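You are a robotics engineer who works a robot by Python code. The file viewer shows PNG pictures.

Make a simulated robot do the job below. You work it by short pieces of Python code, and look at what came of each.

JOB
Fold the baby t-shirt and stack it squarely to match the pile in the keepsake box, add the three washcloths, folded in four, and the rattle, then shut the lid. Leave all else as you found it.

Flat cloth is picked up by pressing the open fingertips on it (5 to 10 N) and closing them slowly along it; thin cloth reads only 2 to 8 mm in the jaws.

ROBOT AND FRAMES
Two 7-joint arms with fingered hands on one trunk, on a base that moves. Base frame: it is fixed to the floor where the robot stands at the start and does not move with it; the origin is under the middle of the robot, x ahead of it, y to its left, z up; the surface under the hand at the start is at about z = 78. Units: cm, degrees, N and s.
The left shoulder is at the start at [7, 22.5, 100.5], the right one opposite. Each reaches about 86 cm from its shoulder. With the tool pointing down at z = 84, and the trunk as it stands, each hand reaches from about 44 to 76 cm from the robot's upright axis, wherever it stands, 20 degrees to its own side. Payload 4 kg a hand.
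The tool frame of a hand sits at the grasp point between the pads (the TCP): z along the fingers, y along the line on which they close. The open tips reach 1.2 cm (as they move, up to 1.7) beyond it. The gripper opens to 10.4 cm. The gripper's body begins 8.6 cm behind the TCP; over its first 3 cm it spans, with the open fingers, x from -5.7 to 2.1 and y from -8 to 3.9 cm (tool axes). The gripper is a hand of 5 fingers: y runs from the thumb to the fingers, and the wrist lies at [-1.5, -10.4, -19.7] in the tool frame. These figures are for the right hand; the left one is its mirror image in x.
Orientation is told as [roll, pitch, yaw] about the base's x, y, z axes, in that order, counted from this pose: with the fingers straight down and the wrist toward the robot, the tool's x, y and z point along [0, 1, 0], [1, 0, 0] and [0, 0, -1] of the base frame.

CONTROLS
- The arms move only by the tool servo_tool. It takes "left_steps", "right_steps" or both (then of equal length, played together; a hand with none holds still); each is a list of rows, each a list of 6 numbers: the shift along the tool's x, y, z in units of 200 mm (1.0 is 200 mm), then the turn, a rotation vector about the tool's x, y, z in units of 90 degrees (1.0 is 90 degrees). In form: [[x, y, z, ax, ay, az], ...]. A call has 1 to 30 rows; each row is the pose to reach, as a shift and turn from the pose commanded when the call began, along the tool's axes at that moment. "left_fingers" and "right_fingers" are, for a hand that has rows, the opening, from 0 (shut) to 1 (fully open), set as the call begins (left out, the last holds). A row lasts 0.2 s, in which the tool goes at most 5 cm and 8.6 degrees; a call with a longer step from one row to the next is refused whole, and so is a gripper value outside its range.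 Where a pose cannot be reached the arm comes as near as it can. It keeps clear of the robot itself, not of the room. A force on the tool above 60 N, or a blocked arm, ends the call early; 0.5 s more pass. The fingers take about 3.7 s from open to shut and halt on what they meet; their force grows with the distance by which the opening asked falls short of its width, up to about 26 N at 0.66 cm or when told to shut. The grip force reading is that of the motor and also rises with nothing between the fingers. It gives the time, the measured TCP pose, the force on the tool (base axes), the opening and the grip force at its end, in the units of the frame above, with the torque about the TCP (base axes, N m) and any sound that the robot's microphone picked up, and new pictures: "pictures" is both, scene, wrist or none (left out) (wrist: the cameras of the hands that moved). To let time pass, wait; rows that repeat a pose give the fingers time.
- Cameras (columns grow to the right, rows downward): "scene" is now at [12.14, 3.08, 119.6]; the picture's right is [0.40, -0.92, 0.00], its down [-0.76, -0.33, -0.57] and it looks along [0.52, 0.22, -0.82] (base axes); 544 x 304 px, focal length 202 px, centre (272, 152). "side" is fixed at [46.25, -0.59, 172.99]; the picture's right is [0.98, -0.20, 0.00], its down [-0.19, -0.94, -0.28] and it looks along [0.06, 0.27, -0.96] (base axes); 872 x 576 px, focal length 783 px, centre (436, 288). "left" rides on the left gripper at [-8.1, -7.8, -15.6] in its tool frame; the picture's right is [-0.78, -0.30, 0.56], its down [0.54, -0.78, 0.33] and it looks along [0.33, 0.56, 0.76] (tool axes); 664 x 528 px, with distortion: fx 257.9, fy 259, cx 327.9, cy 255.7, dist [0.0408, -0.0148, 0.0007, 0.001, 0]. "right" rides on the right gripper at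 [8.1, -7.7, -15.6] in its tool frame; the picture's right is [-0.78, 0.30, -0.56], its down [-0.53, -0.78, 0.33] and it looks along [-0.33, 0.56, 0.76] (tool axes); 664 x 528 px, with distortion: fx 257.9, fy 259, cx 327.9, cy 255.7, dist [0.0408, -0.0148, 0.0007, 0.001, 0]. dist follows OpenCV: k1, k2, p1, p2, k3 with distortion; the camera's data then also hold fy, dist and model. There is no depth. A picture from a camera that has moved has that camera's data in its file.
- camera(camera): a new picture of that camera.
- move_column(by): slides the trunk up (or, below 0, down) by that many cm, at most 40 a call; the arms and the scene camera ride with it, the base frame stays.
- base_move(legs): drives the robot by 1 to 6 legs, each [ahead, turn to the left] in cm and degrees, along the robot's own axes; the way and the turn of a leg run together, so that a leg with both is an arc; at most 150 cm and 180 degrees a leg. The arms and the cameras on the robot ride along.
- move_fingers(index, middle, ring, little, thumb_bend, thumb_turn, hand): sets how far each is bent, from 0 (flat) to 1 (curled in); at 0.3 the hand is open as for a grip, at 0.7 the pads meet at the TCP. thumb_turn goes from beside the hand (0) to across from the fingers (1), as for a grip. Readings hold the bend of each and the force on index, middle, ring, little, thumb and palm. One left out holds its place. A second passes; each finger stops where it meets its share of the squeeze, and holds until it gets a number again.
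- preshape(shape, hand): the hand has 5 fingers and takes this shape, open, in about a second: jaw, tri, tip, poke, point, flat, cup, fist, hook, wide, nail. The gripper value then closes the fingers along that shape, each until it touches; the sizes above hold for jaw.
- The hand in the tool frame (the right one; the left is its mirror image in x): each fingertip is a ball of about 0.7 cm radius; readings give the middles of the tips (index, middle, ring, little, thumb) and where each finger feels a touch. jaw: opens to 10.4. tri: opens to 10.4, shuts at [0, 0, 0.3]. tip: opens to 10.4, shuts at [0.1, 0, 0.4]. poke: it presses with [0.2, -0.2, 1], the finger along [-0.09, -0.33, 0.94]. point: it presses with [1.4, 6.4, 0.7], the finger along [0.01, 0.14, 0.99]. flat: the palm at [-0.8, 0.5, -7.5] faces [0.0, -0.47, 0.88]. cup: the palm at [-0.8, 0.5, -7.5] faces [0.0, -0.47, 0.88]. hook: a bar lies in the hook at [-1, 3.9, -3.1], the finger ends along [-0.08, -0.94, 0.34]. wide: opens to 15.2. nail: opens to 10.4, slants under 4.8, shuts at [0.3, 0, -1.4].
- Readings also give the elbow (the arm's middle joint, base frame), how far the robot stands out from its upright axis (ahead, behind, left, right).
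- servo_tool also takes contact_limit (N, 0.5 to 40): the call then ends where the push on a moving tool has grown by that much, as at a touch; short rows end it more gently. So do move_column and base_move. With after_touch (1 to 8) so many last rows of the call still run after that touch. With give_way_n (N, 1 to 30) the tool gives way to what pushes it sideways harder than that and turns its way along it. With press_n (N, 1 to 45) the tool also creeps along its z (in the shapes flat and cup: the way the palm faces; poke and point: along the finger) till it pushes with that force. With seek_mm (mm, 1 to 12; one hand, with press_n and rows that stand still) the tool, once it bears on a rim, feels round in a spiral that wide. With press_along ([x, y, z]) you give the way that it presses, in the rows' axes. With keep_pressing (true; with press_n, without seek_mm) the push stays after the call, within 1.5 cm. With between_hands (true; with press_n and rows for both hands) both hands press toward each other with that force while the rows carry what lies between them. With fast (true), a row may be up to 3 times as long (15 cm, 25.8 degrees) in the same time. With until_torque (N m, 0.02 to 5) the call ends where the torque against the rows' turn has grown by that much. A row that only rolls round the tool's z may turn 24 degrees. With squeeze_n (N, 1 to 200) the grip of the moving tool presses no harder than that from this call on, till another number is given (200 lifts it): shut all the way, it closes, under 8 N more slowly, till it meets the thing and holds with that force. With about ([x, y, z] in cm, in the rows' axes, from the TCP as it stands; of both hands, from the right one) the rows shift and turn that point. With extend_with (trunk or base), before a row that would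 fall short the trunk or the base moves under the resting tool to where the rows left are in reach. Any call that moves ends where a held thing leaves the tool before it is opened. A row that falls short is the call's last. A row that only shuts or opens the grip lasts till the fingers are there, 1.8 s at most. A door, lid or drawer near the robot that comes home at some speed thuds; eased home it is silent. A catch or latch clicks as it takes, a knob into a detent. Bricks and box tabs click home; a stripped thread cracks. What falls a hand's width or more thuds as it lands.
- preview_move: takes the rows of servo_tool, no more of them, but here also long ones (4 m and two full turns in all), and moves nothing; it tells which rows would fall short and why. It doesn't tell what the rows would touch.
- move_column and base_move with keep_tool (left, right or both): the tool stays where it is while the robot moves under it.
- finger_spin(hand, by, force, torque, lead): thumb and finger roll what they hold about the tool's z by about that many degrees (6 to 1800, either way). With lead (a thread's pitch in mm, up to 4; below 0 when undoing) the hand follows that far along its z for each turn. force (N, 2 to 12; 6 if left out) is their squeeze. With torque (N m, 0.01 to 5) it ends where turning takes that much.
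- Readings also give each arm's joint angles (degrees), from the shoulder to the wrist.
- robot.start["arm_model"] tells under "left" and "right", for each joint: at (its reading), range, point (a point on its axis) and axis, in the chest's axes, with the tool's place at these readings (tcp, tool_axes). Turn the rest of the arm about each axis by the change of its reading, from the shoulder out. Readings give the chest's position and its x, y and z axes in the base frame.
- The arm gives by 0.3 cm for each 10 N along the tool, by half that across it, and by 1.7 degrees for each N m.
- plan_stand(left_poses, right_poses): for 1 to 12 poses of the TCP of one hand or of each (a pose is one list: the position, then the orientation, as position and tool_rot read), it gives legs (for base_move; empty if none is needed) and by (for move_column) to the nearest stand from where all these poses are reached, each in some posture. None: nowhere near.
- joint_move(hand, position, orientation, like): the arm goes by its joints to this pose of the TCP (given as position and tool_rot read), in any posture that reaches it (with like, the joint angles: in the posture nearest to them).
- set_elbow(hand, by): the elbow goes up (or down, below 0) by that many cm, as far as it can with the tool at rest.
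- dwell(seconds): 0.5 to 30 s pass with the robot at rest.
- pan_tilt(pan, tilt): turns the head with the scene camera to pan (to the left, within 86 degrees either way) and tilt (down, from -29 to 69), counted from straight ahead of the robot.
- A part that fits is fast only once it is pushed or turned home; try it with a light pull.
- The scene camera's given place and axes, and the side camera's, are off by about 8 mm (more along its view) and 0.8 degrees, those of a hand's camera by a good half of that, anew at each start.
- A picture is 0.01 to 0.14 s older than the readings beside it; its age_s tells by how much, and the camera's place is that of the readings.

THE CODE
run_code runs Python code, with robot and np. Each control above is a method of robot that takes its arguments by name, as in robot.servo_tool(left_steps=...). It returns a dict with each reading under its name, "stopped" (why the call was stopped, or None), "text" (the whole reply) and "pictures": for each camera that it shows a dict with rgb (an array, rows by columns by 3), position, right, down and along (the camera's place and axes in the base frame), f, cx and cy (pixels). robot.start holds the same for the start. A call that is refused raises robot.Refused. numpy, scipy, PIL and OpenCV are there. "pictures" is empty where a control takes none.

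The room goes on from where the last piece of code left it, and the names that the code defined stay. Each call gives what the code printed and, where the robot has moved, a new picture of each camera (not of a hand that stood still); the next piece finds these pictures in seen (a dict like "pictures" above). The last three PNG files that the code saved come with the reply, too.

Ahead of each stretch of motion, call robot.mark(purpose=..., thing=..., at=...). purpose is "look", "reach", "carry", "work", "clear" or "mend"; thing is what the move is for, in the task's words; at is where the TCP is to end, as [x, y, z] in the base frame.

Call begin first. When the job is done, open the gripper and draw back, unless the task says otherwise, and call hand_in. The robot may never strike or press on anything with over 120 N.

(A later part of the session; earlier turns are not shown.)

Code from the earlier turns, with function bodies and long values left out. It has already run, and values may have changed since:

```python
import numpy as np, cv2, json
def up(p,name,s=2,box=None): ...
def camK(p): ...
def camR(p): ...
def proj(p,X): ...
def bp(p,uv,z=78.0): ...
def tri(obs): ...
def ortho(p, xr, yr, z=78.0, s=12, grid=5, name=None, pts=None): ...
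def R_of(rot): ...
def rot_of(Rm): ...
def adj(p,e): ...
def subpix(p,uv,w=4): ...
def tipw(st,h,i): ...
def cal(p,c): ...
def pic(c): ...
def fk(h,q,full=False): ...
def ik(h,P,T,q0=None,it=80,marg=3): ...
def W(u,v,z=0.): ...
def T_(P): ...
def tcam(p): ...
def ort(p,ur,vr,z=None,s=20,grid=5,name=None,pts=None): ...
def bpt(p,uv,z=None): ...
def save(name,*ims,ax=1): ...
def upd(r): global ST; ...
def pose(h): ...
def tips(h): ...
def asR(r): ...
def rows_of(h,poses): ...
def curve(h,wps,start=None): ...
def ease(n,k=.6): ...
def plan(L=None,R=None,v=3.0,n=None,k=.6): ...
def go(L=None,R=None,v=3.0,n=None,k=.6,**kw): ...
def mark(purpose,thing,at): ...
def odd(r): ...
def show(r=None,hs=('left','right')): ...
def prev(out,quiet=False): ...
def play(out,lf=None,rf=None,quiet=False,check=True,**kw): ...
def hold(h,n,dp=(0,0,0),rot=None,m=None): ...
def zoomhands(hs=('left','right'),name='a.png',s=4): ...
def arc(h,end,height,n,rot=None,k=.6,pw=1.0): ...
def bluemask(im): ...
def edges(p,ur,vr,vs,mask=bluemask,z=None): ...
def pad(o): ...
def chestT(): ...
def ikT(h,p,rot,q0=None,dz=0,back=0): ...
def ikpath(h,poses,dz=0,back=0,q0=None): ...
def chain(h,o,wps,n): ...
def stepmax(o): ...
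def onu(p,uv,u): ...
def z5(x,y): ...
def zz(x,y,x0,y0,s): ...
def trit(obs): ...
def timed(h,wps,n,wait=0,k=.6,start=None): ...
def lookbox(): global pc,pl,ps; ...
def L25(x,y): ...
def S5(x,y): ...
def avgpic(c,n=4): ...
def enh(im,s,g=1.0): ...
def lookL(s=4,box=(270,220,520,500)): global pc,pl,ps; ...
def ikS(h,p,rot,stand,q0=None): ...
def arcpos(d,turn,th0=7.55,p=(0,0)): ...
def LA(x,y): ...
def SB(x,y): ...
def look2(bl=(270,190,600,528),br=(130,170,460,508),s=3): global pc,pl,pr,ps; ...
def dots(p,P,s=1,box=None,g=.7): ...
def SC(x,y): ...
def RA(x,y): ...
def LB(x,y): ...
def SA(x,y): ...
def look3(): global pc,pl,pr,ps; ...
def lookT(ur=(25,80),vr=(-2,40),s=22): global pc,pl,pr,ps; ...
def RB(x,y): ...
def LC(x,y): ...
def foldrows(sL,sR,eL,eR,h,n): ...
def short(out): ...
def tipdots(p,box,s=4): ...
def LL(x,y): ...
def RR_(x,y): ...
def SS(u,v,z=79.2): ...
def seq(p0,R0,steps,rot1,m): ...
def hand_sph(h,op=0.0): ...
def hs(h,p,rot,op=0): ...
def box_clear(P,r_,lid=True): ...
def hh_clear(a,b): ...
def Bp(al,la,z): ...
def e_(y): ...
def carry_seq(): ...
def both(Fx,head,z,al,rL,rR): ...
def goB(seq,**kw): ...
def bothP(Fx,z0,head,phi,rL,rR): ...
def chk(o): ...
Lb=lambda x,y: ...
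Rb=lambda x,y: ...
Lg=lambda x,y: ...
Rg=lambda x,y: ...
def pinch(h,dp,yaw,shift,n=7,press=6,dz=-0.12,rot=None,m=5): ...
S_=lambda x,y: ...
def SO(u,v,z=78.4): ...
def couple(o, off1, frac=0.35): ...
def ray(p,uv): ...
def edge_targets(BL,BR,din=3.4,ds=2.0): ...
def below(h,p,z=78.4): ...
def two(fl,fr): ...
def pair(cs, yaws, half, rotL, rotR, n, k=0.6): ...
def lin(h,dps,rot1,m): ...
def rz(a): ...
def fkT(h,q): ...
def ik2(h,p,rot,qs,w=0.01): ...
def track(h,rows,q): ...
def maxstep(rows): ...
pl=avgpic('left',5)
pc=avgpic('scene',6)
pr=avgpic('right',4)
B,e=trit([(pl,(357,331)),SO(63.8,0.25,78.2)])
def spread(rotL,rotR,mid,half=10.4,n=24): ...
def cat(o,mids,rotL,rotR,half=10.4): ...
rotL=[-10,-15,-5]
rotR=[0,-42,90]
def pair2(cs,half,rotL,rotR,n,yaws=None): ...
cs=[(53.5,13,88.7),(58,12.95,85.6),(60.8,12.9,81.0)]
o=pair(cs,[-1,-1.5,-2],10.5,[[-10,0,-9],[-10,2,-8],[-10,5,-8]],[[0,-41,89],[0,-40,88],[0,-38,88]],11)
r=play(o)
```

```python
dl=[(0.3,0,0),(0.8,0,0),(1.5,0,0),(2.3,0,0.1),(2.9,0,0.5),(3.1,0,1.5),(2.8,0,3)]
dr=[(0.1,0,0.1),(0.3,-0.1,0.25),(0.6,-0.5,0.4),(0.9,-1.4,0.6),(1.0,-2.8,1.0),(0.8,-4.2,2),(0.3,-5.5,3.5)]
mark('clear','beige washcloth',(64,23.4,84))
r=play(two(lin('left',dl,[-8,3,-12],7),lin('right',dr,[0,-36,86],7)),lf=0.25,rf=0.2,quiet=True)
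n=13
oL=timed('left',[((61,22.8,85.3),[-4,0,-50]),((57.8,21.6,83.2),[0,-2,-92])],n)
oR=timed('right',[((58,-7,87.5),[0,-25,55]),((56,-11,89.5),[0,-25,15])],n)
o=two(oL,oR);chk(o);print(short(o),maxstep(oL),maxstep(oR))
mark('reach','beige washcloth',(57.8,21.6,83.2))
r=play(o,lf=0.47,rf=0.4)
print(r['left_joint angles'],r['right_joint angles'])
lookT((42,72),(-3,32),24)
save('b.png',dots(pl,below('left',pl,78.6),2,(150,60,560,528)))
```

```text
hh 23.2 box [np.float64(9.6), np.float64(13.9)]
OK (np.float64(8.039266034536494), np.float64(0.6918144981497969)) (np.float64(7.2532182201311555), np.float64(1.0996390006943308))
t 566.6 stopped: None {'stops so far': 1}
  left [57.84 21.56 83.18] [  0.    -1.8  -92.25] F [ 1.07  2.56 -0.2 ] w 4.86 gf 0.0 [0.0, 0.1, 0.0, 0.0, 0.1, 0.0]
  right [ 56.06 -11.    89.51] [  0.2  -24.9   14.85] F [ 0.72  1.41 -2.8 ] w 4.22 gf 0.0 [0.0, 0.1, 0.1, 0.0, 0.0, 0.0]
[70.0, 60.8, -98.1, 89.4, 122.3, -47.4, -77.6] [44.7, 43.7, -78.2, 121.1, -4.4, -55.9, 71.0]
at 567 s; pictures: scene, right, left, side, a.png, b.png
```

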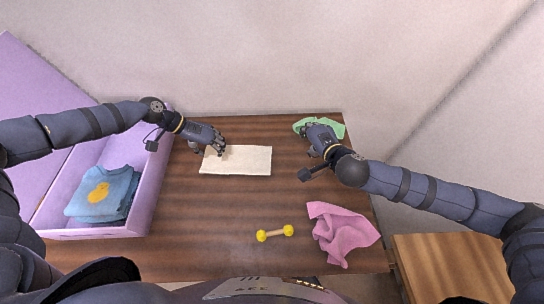

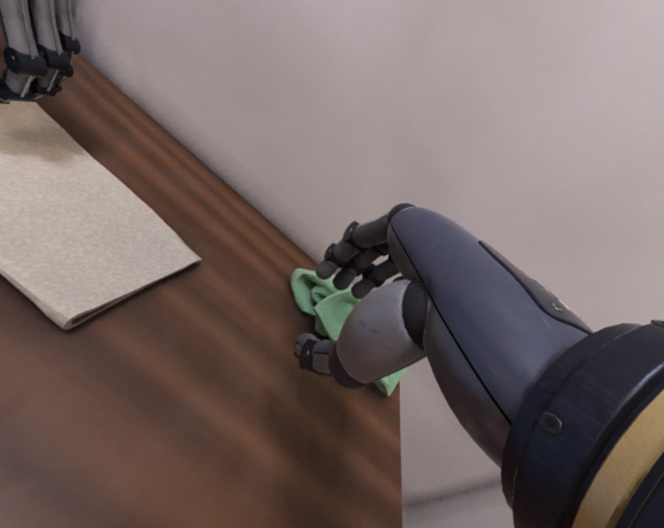

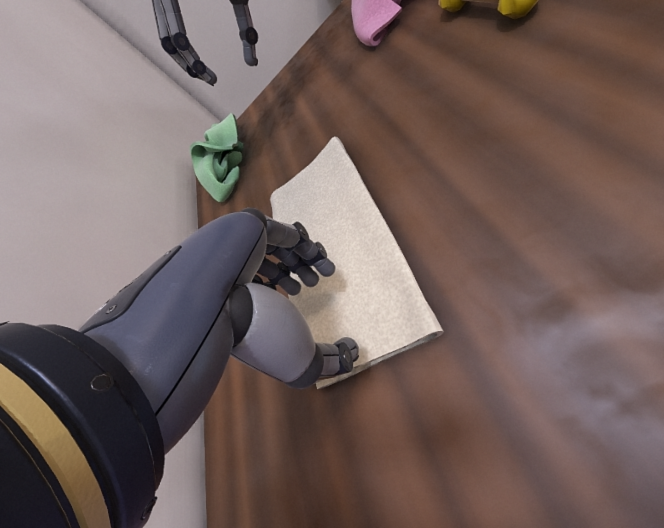

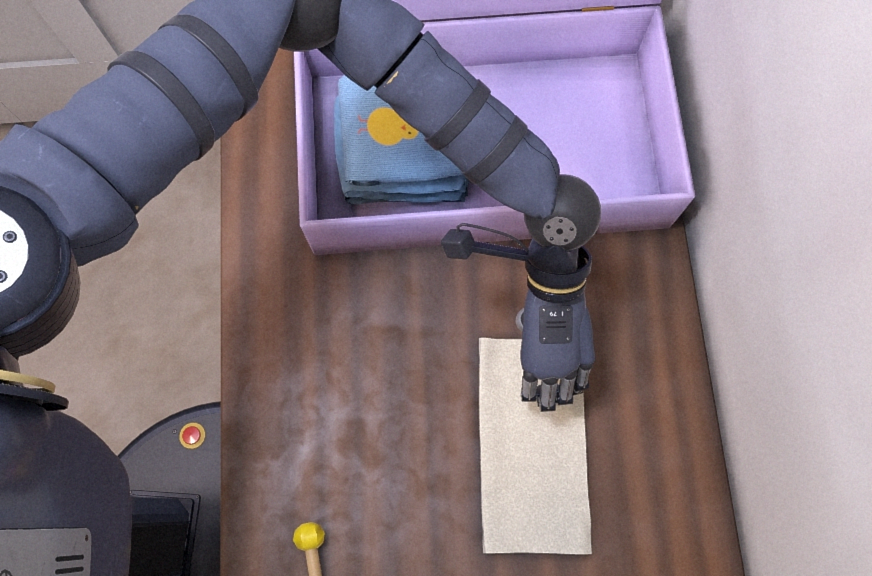

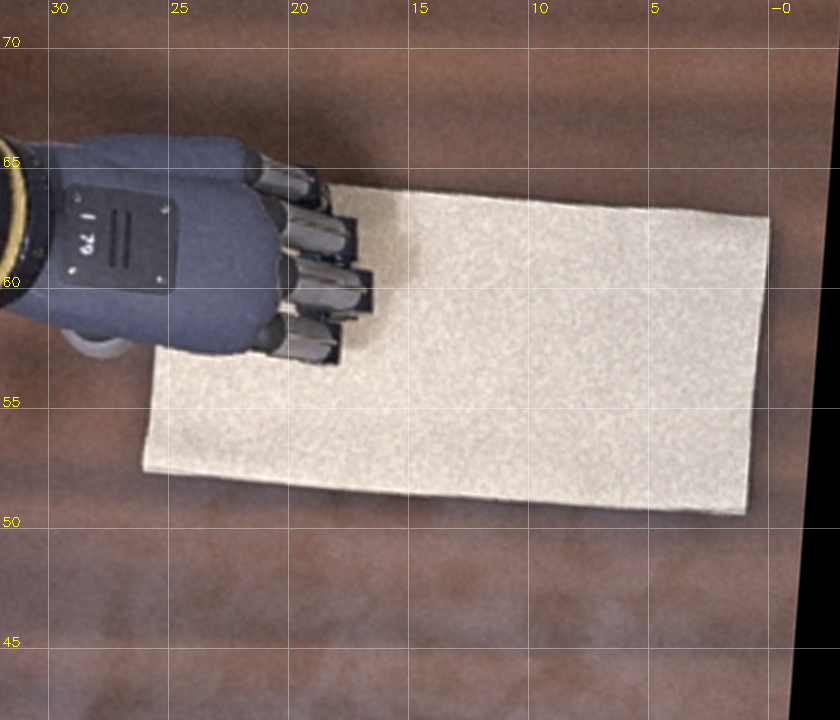

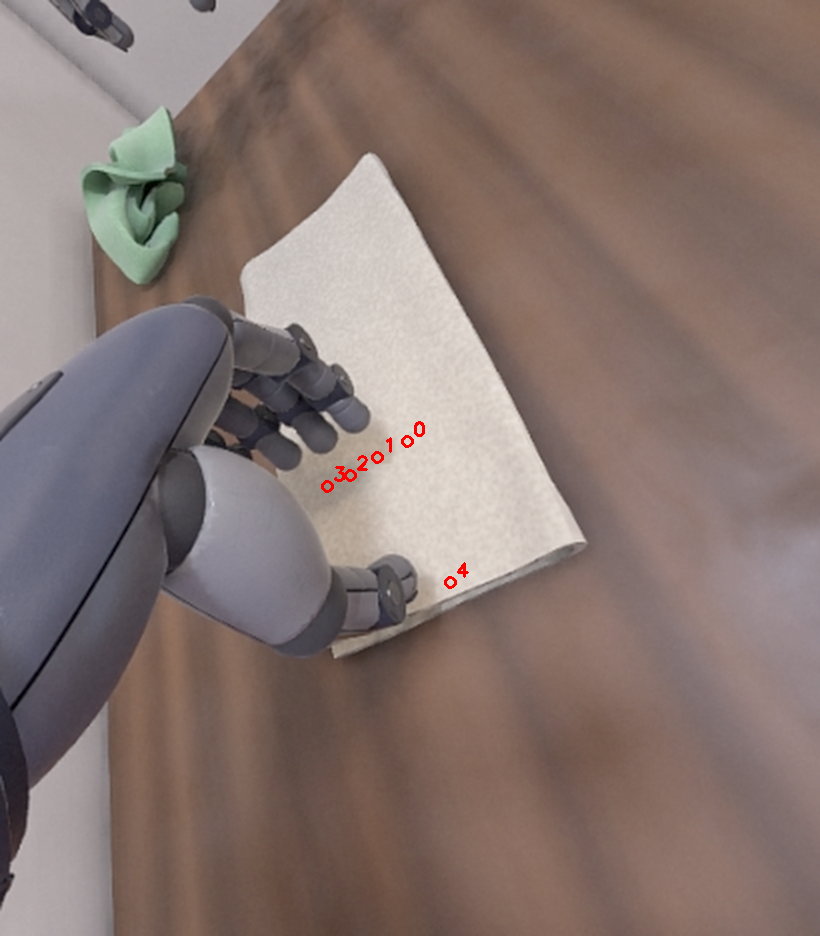

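```python
mark('reach','beige washcloth',(59.1,23.4,79.5))
r=play({'left':timed('left',[((59.0,23.3,81.8),[0,-6,-94]),((59.1,23.45,80.0),[0,-7,-94])],6)},lf=0.42,quiet=True)
r=play({'left':hold('left',5)},press_n=9,check=False)
print(tips('left')[[0,1,2,4]])
pl0=pic('left')
mark('work','beige washcloth',(59,22,79.4))
r=play({'left':hold('left',11,(-0.1,-1.4,-0.15),rot=[0,-9,-94],m=8)},lf=0,check=False)
print(tips('left')[[0,1,2,4]])
lookT((42,72),(-3,32),24)
save('b.png',dots(pl0,B[None]*0,3,(250,200,480,420)),dots(pl,B[None]*0,3,(250,200,480,420)))
```

```text
t 569.7 stopped: None {'stops so far': 1}
  left [59.11 23.39 79.53] [  0.1   -6.5  -93.45] F [0.54 4.31 9.5 ] w 4.35 gf 0.1 [0.0, 0.0, 0.0, 0.0, 8.7, 0.0]
[[58.34 20.57 79.45]
 [60.07 20.37 79.42]
 [61.7  20.27 79.8 ]
 [59.27 26.33 78.91]]
t 572.4 stopped: None {'stops so far': 1}
  left [59.1  21.92 79.47] [  0.4   -9.8  -94.05] F [ 1.35  1.99 10.7 ] w 0.0 gf 25.8 [0.1, 0.0, 0.0, 0.0, 0.0, 0.1]
[[58.52 21.14 79.13]
 [60.32 21.26 79.19]
 [61.98 21.71 79.37]
 [59.13 23.15 78.98]]
at 572 s; pictures: scene, left, side, a.png, b.png
```

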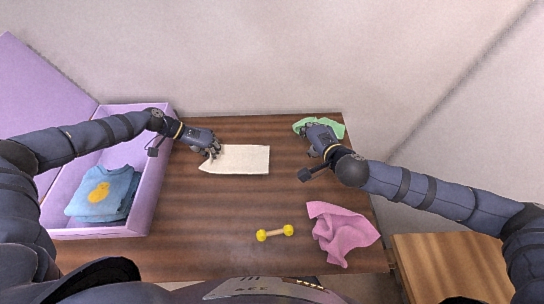

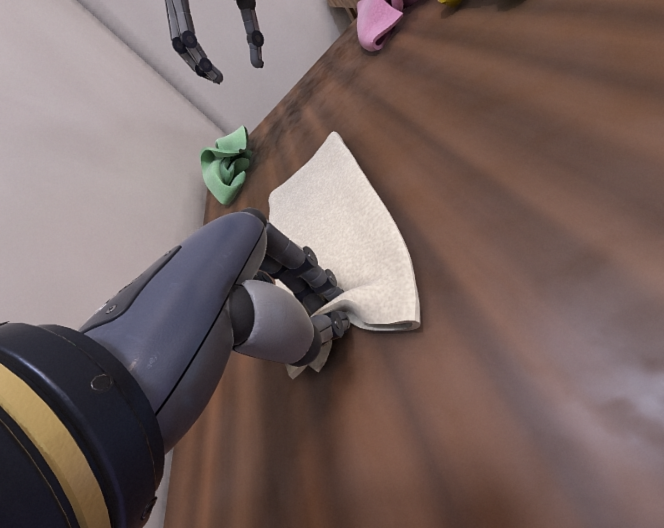

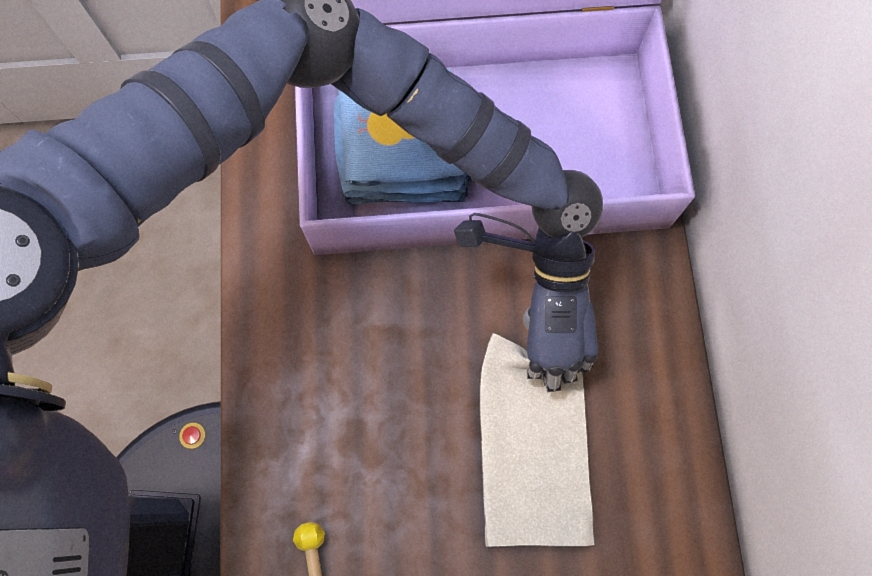

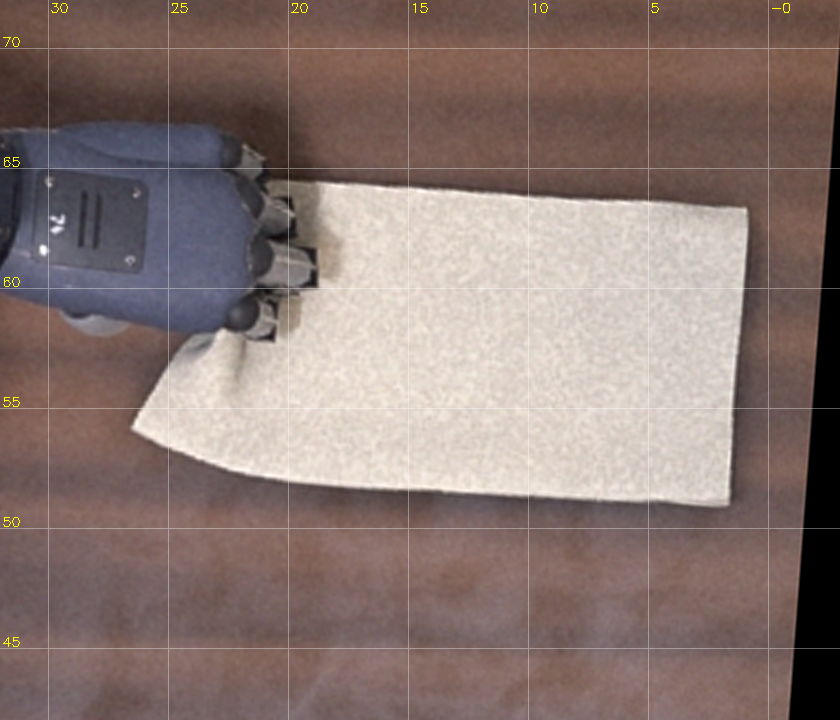

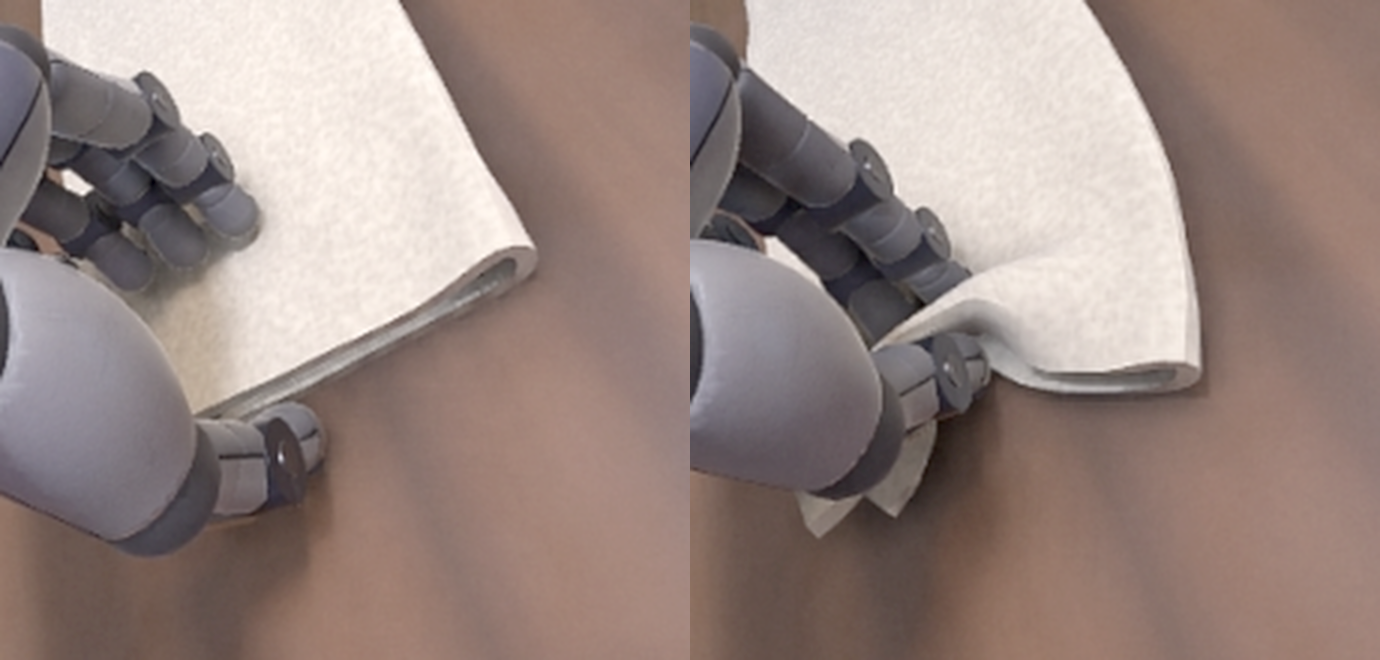

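```python
o={'left':timed('left',[((59.0,20.8,83.2),[0,-8,-94]),((58.8,17.8,86.6),[0,-5,-94]),((58.55,13.7,88.0),[0,-2,-94])],8)}
mark('work','beige washcloth',(58.5,13.7,88))
r=play(o)
lookT((42,72),(-3,32),24)
up(pl,'b.png',3,(230,180,500,460));up(pc,'c.png',9,(190,110,290,190))
```

```text
t 574.6 stopped: None {'stops so far': 1}
  left [58.4  13.74 87.42] [ -0.6   -1.9  -94.45] F [2.23 2.21 0.1 ] w 0.0 gf 26.5 [0.0, 0.0, 0.0, 0.0, 0.0, 0.0]
at 575 s; pictures: scene, left, side, a.png, b.png, c.png
```

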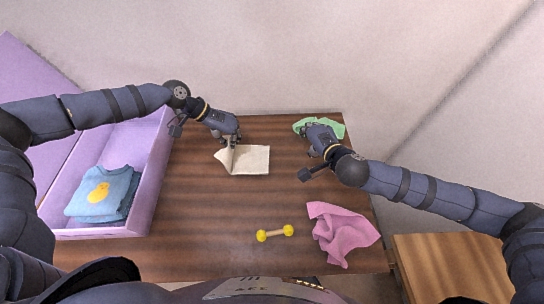

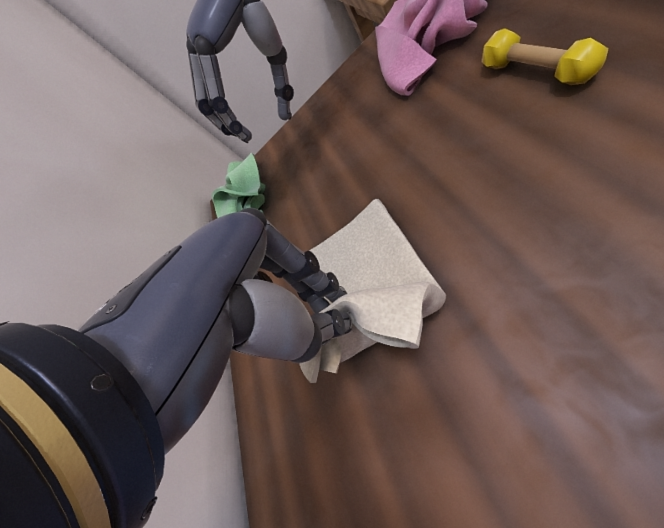

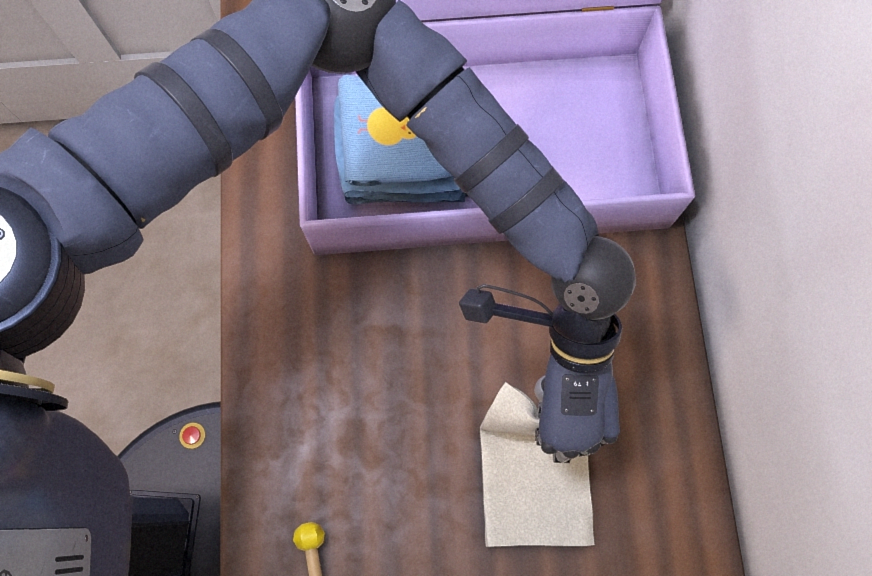

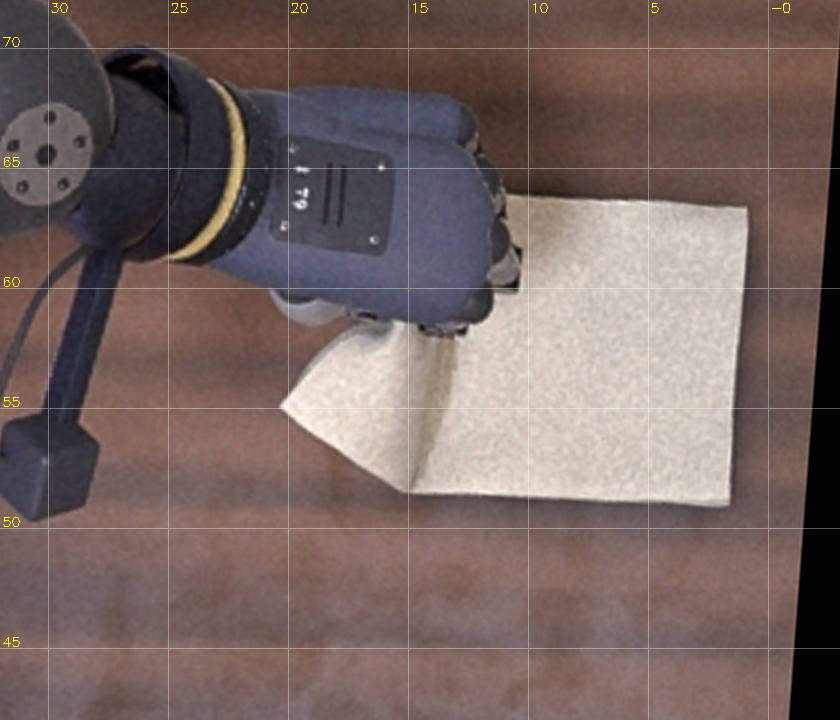

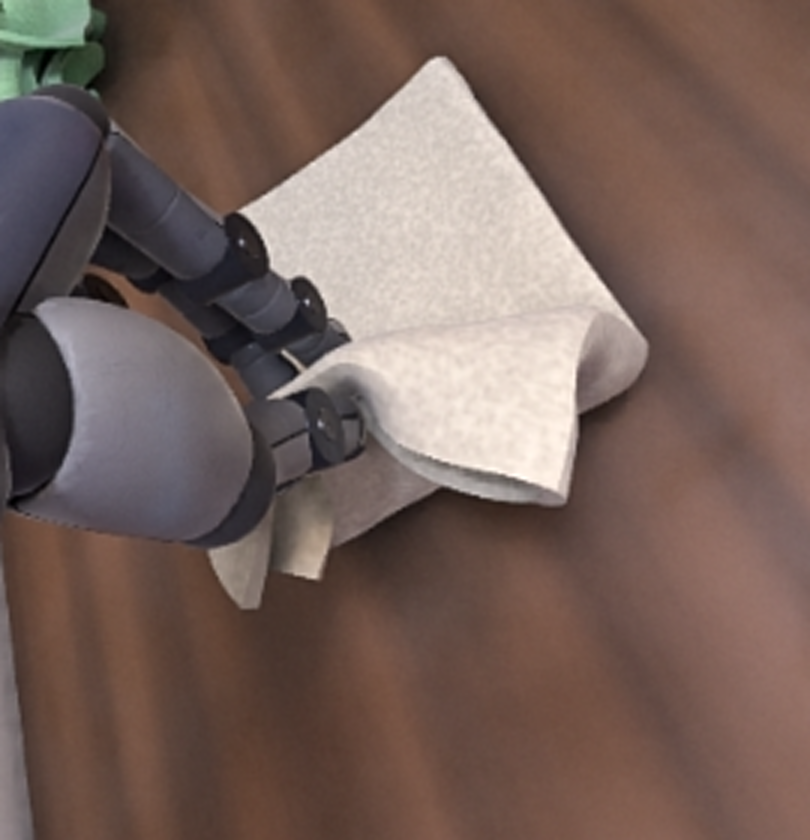

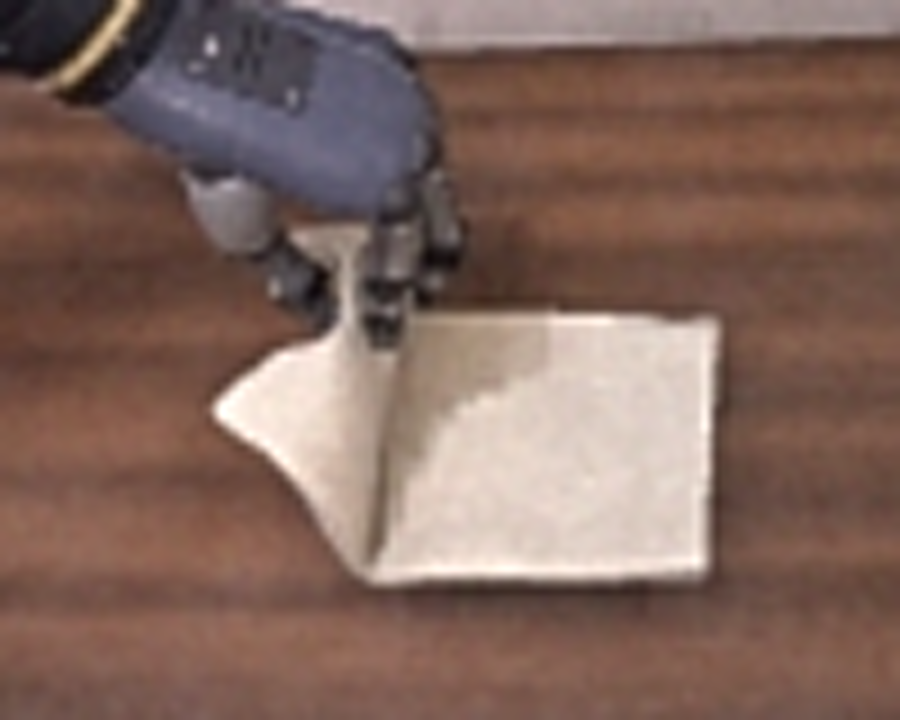

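```python
oL=timed('left',[((58.2,9.8,86.8),[0,14,-94]),((58.0,6.5,84.5),[0,30,-94]),((57.85,4.8,82.0),[0,42,-94])],10)
o=two(oL,hold('right',10));chk(o);print(short(o),maxstep(oL))
mark('work','beige washcloth',(57.85,4.8,82))
r=play({'left':oL})
lookT((42,72),(-3,32),24)
up(pl,'b.png',3,(230,180,520,500));up(pc,'c.png',9,(200,110,300,190))
```

```text
hh 4.7 box [np.float64(14.9), np.float64(21.0)]
OK (np.float64(5.65635138616218), np.float64(1.4877518795397489))
t 577.0 stopped: None {'stops so far': 1}
  left [57.94  4.73 81.95] [  0.4   42.   -93.35] F [ 4.14  5.29 -0.4 ] w 0.0 gf 25.9 [0.0, 0.0, 0.1, 0.0, 0.1, 0.0]
at 577 s; pictures: scene, left, side, a.png, b.png, c.png
```

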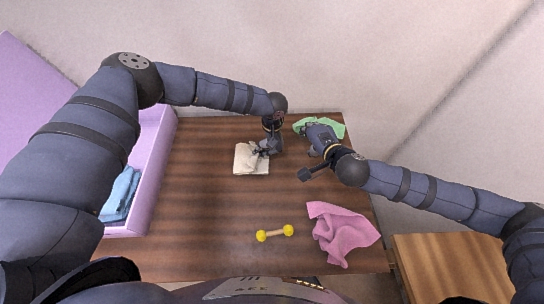

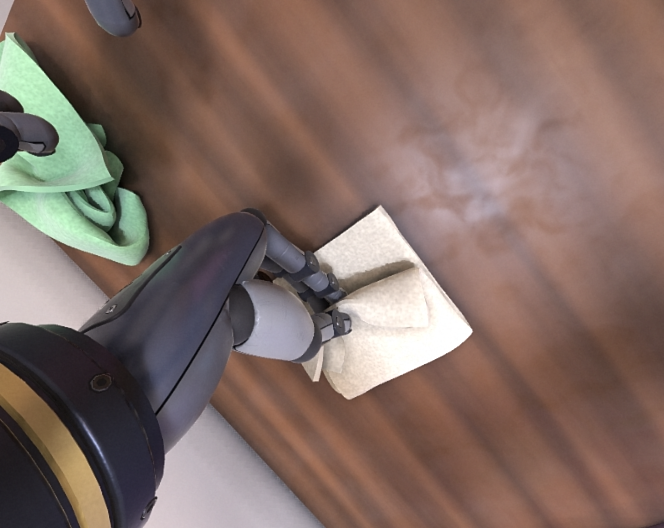

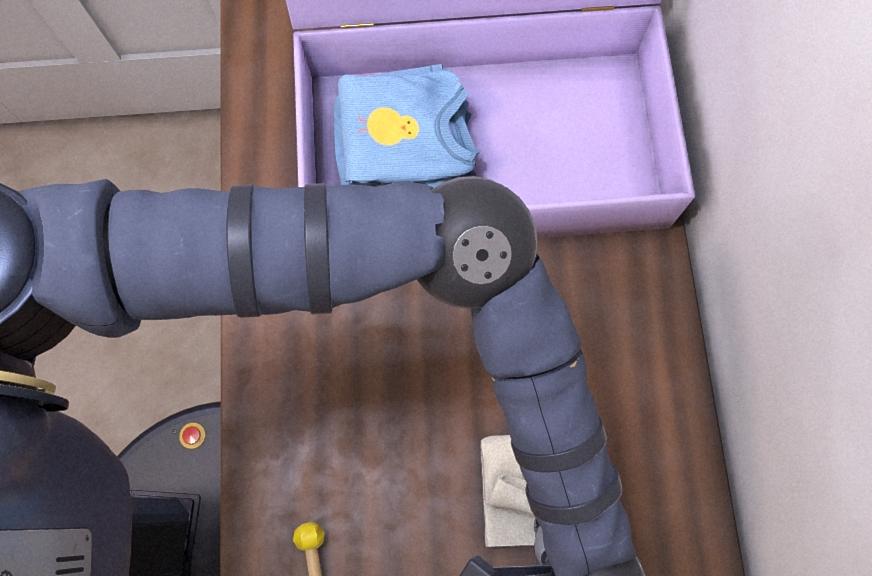

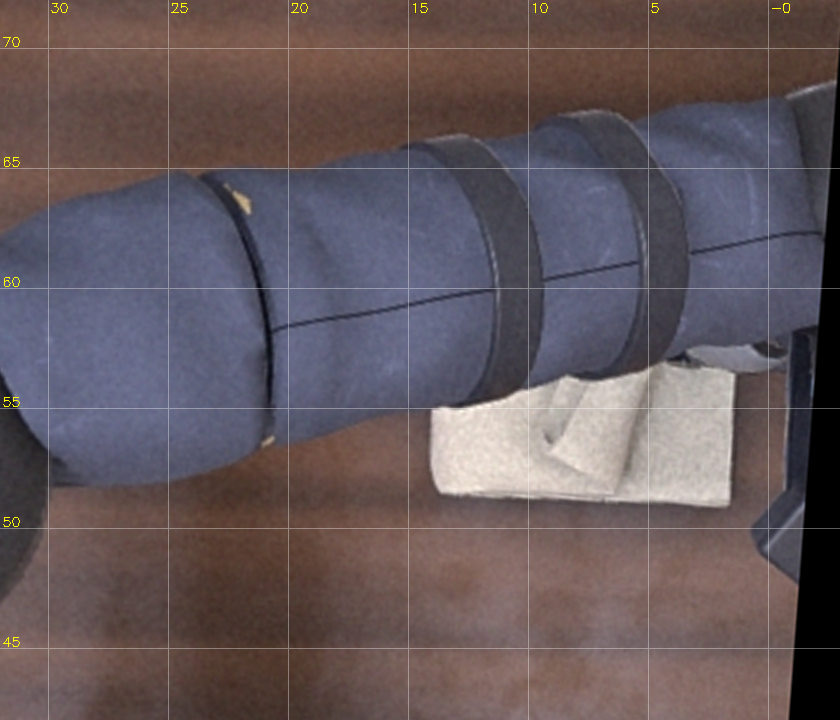

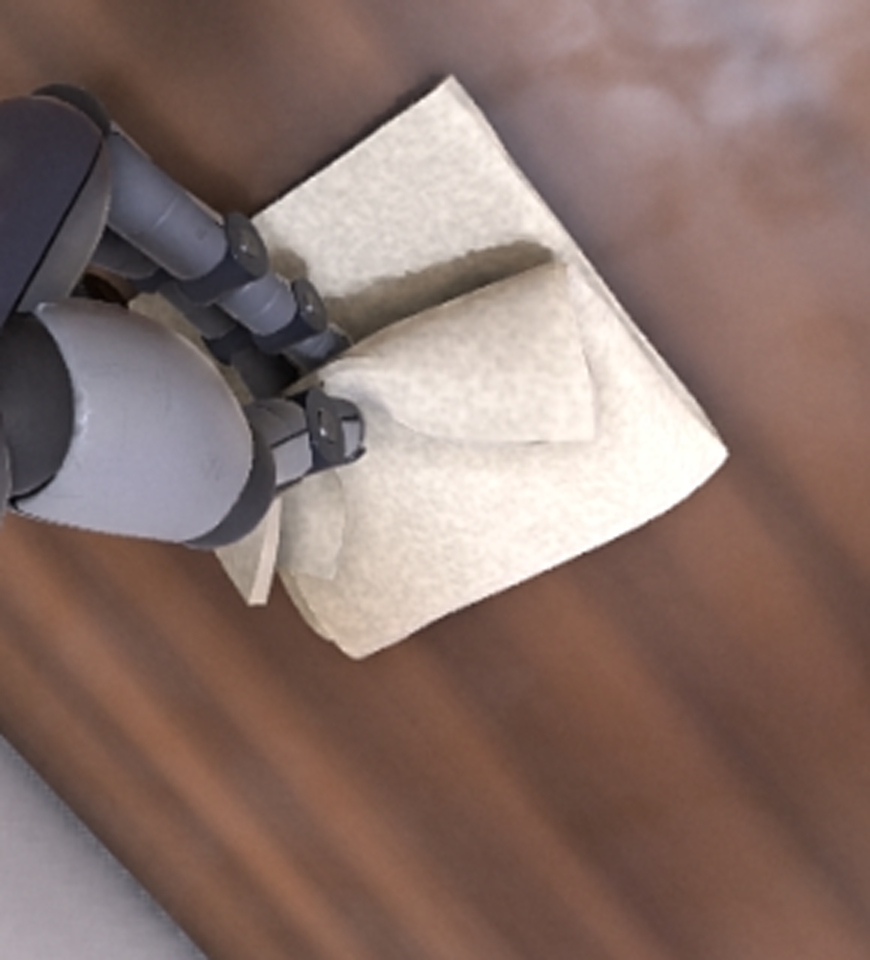

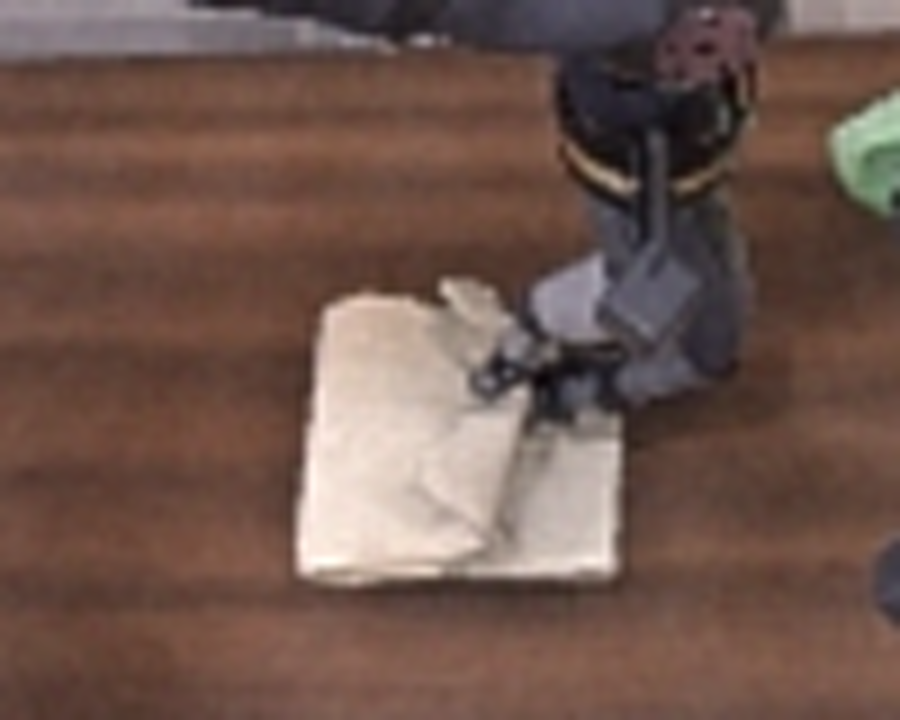

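```python
p0,R0=pose('left')
path=[(0,-0.2,0,39),(0,-0.7,-0.1,35),(-0.05,-1.5,-0.3,30),(-0.1,-2.5,-0.55,24),(-0.15,-3.6,-0.75,18),(-0.2,-4.7,-0.9,13),(-0.25,-5.7,-0.9,9),(-0.3,-6.5,-0.5,6),(-0.3,-6.8,0.8,4),(-0.2,-6.3,2.6,3),(0,-5,4.2,3)]
oL=[(p0+np.array(x[:3]),asR([0,x[3],-94])) for x in path]
o=two(oL,hold('right',len(oL)));chk(o);print(short(o))
mark('work','beige washcloth',tuple(oL[7][0]))
r=play({'left':oL},lf=0.2)
lookT((42,72),(-3,32),24)
up(pl,'b.png',3,(230,180,540,528));up(pc,'c.png',9,(200,110,300,190))
```

```text
hh 2.7 box [np.float64(15.6), np.float64(21.0)]
OK
t 579.6 stopped: None {'stops so far': 1}
  left [57.91 -0.18 86.15] [  0.     3.2  -94.25] F [ 1.59  1.72 -0.9 ] w 1.96 gf 0.0 [0.0, 0.1, 0.1, 0.0, 0.1, 0.0]
at 580 s; pictures: scene, left, side, a.png, b.png, c.png
```

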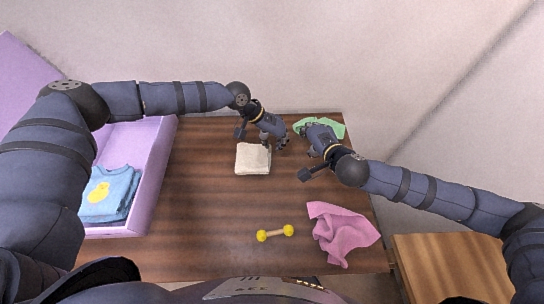

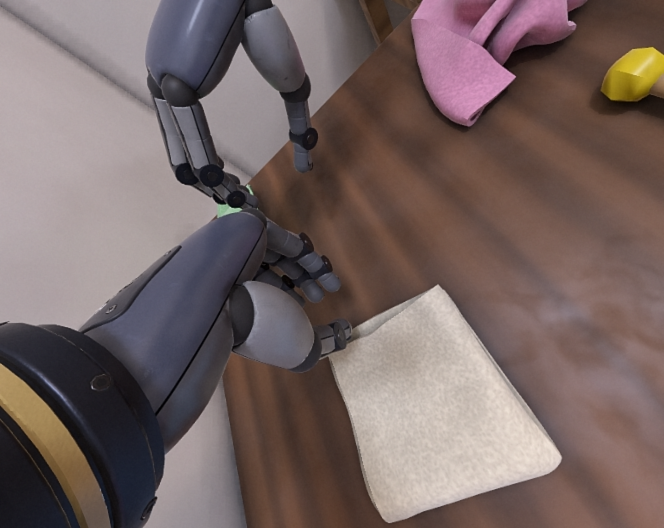

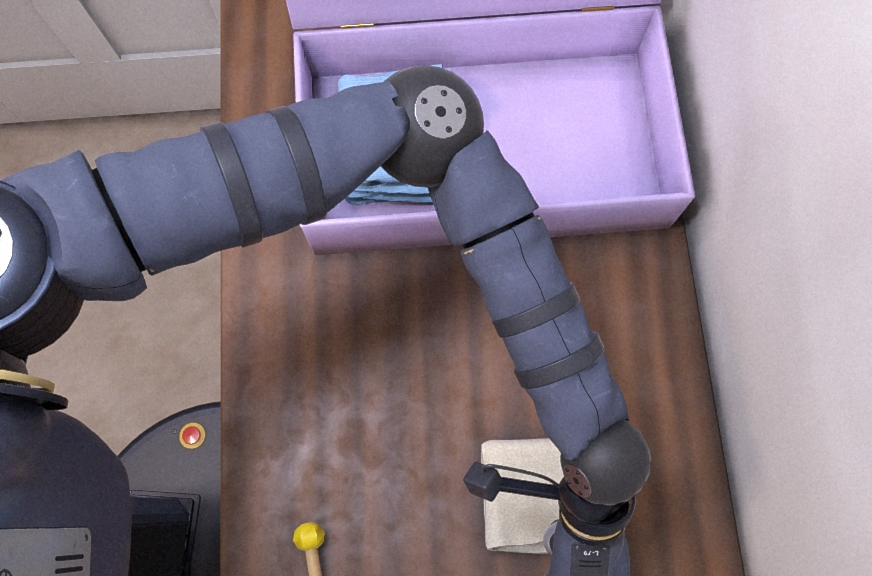

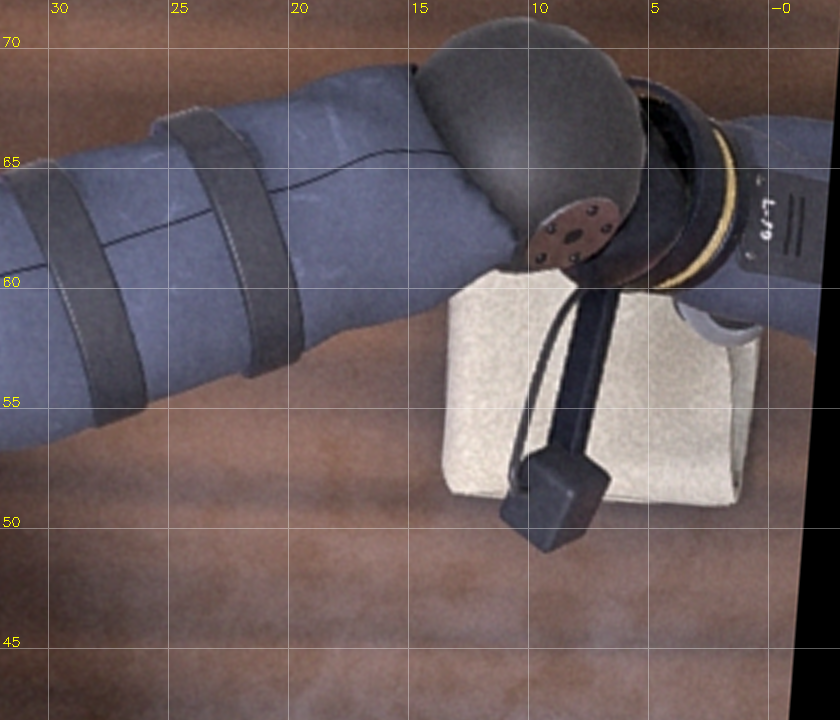

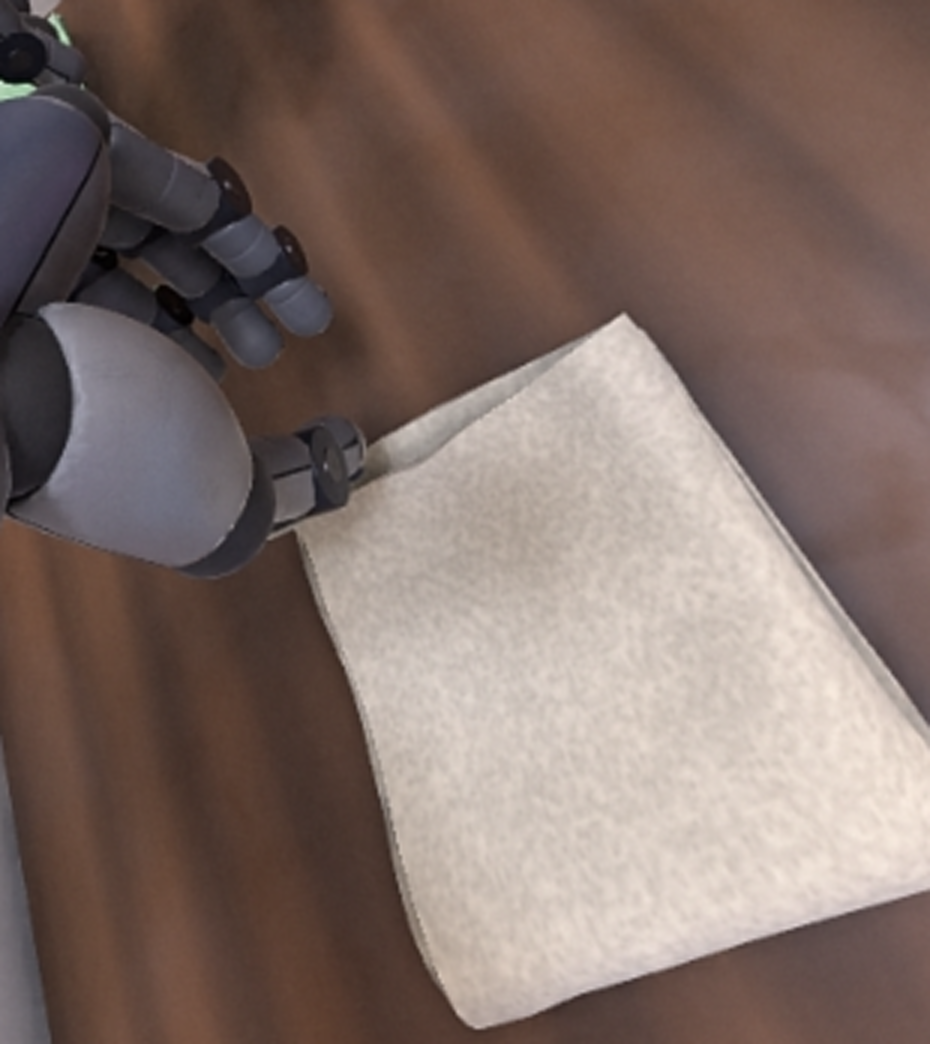

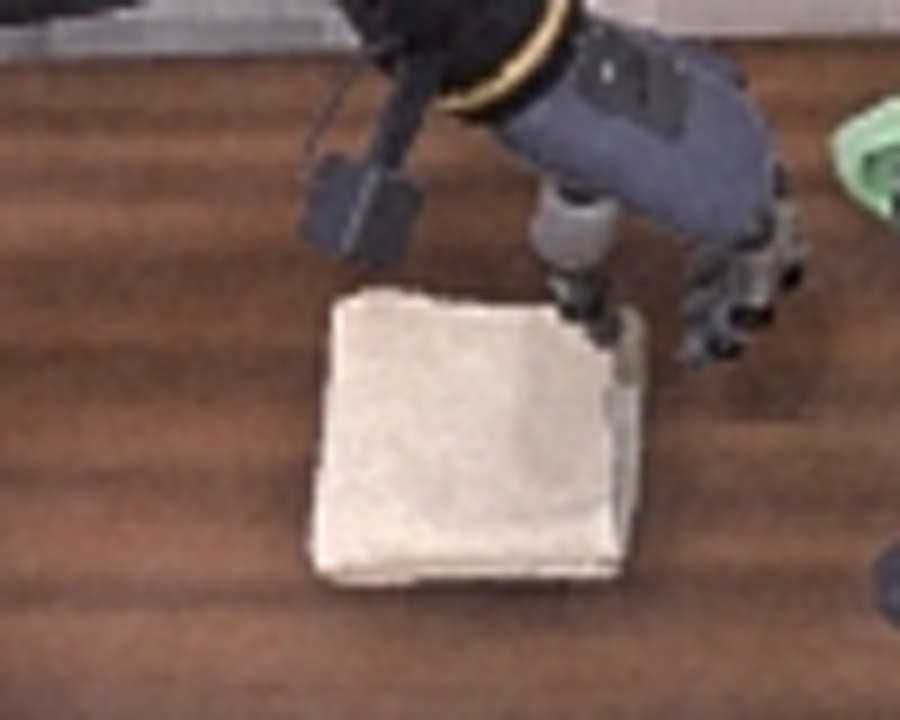

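```python
n=9
oL=timed('left',[((59.0,2.5,84.2),[0,6,-94]),((59.3,2.9,81.0),[0,7,-94])],n)
oR=timed('right',[((57,-15,88),[0,-42,0])],n)
o=two(oL,oR);chk(o);print(short(o))
mark('reach','beige washcloth',(59.3,2.9,80))
r=play(o,lf=0.51,rf=0.3,quiet=True)
r=play({'left':hold('left',6)},press_n=9,check=False)
print(tips('left')[[0,1,2,4]])
pl0=pic('left');pr=pic('right')
save('b.png',dots(pl0,B[None]*0,3,(230,180,500,460)));up(pr,'c.png',4,(220,190,420,390))
```

```text
hh 4.9 box [np.float64(14.4), np.float64(21.1)]
OK
t 583.3 stopped: None {'stops so far': 1}
  left [59.36  3.04 79.64] [ -0.2    7.3  -93.85] F [2.58 1.05 3.6 ] w 5.25 gf 0.0 [0.0, 0.0, 0.0, 0.0, 0.0, 0.1]
[[58.65 -0.17 78.83]
 [60.17 -0.36 78.81]
 [61.87 -0.59 79.18]
 [59.66  6.46 79.88]]
at 583 s; pictures: scene, right, left, side, b.png, c.png
```

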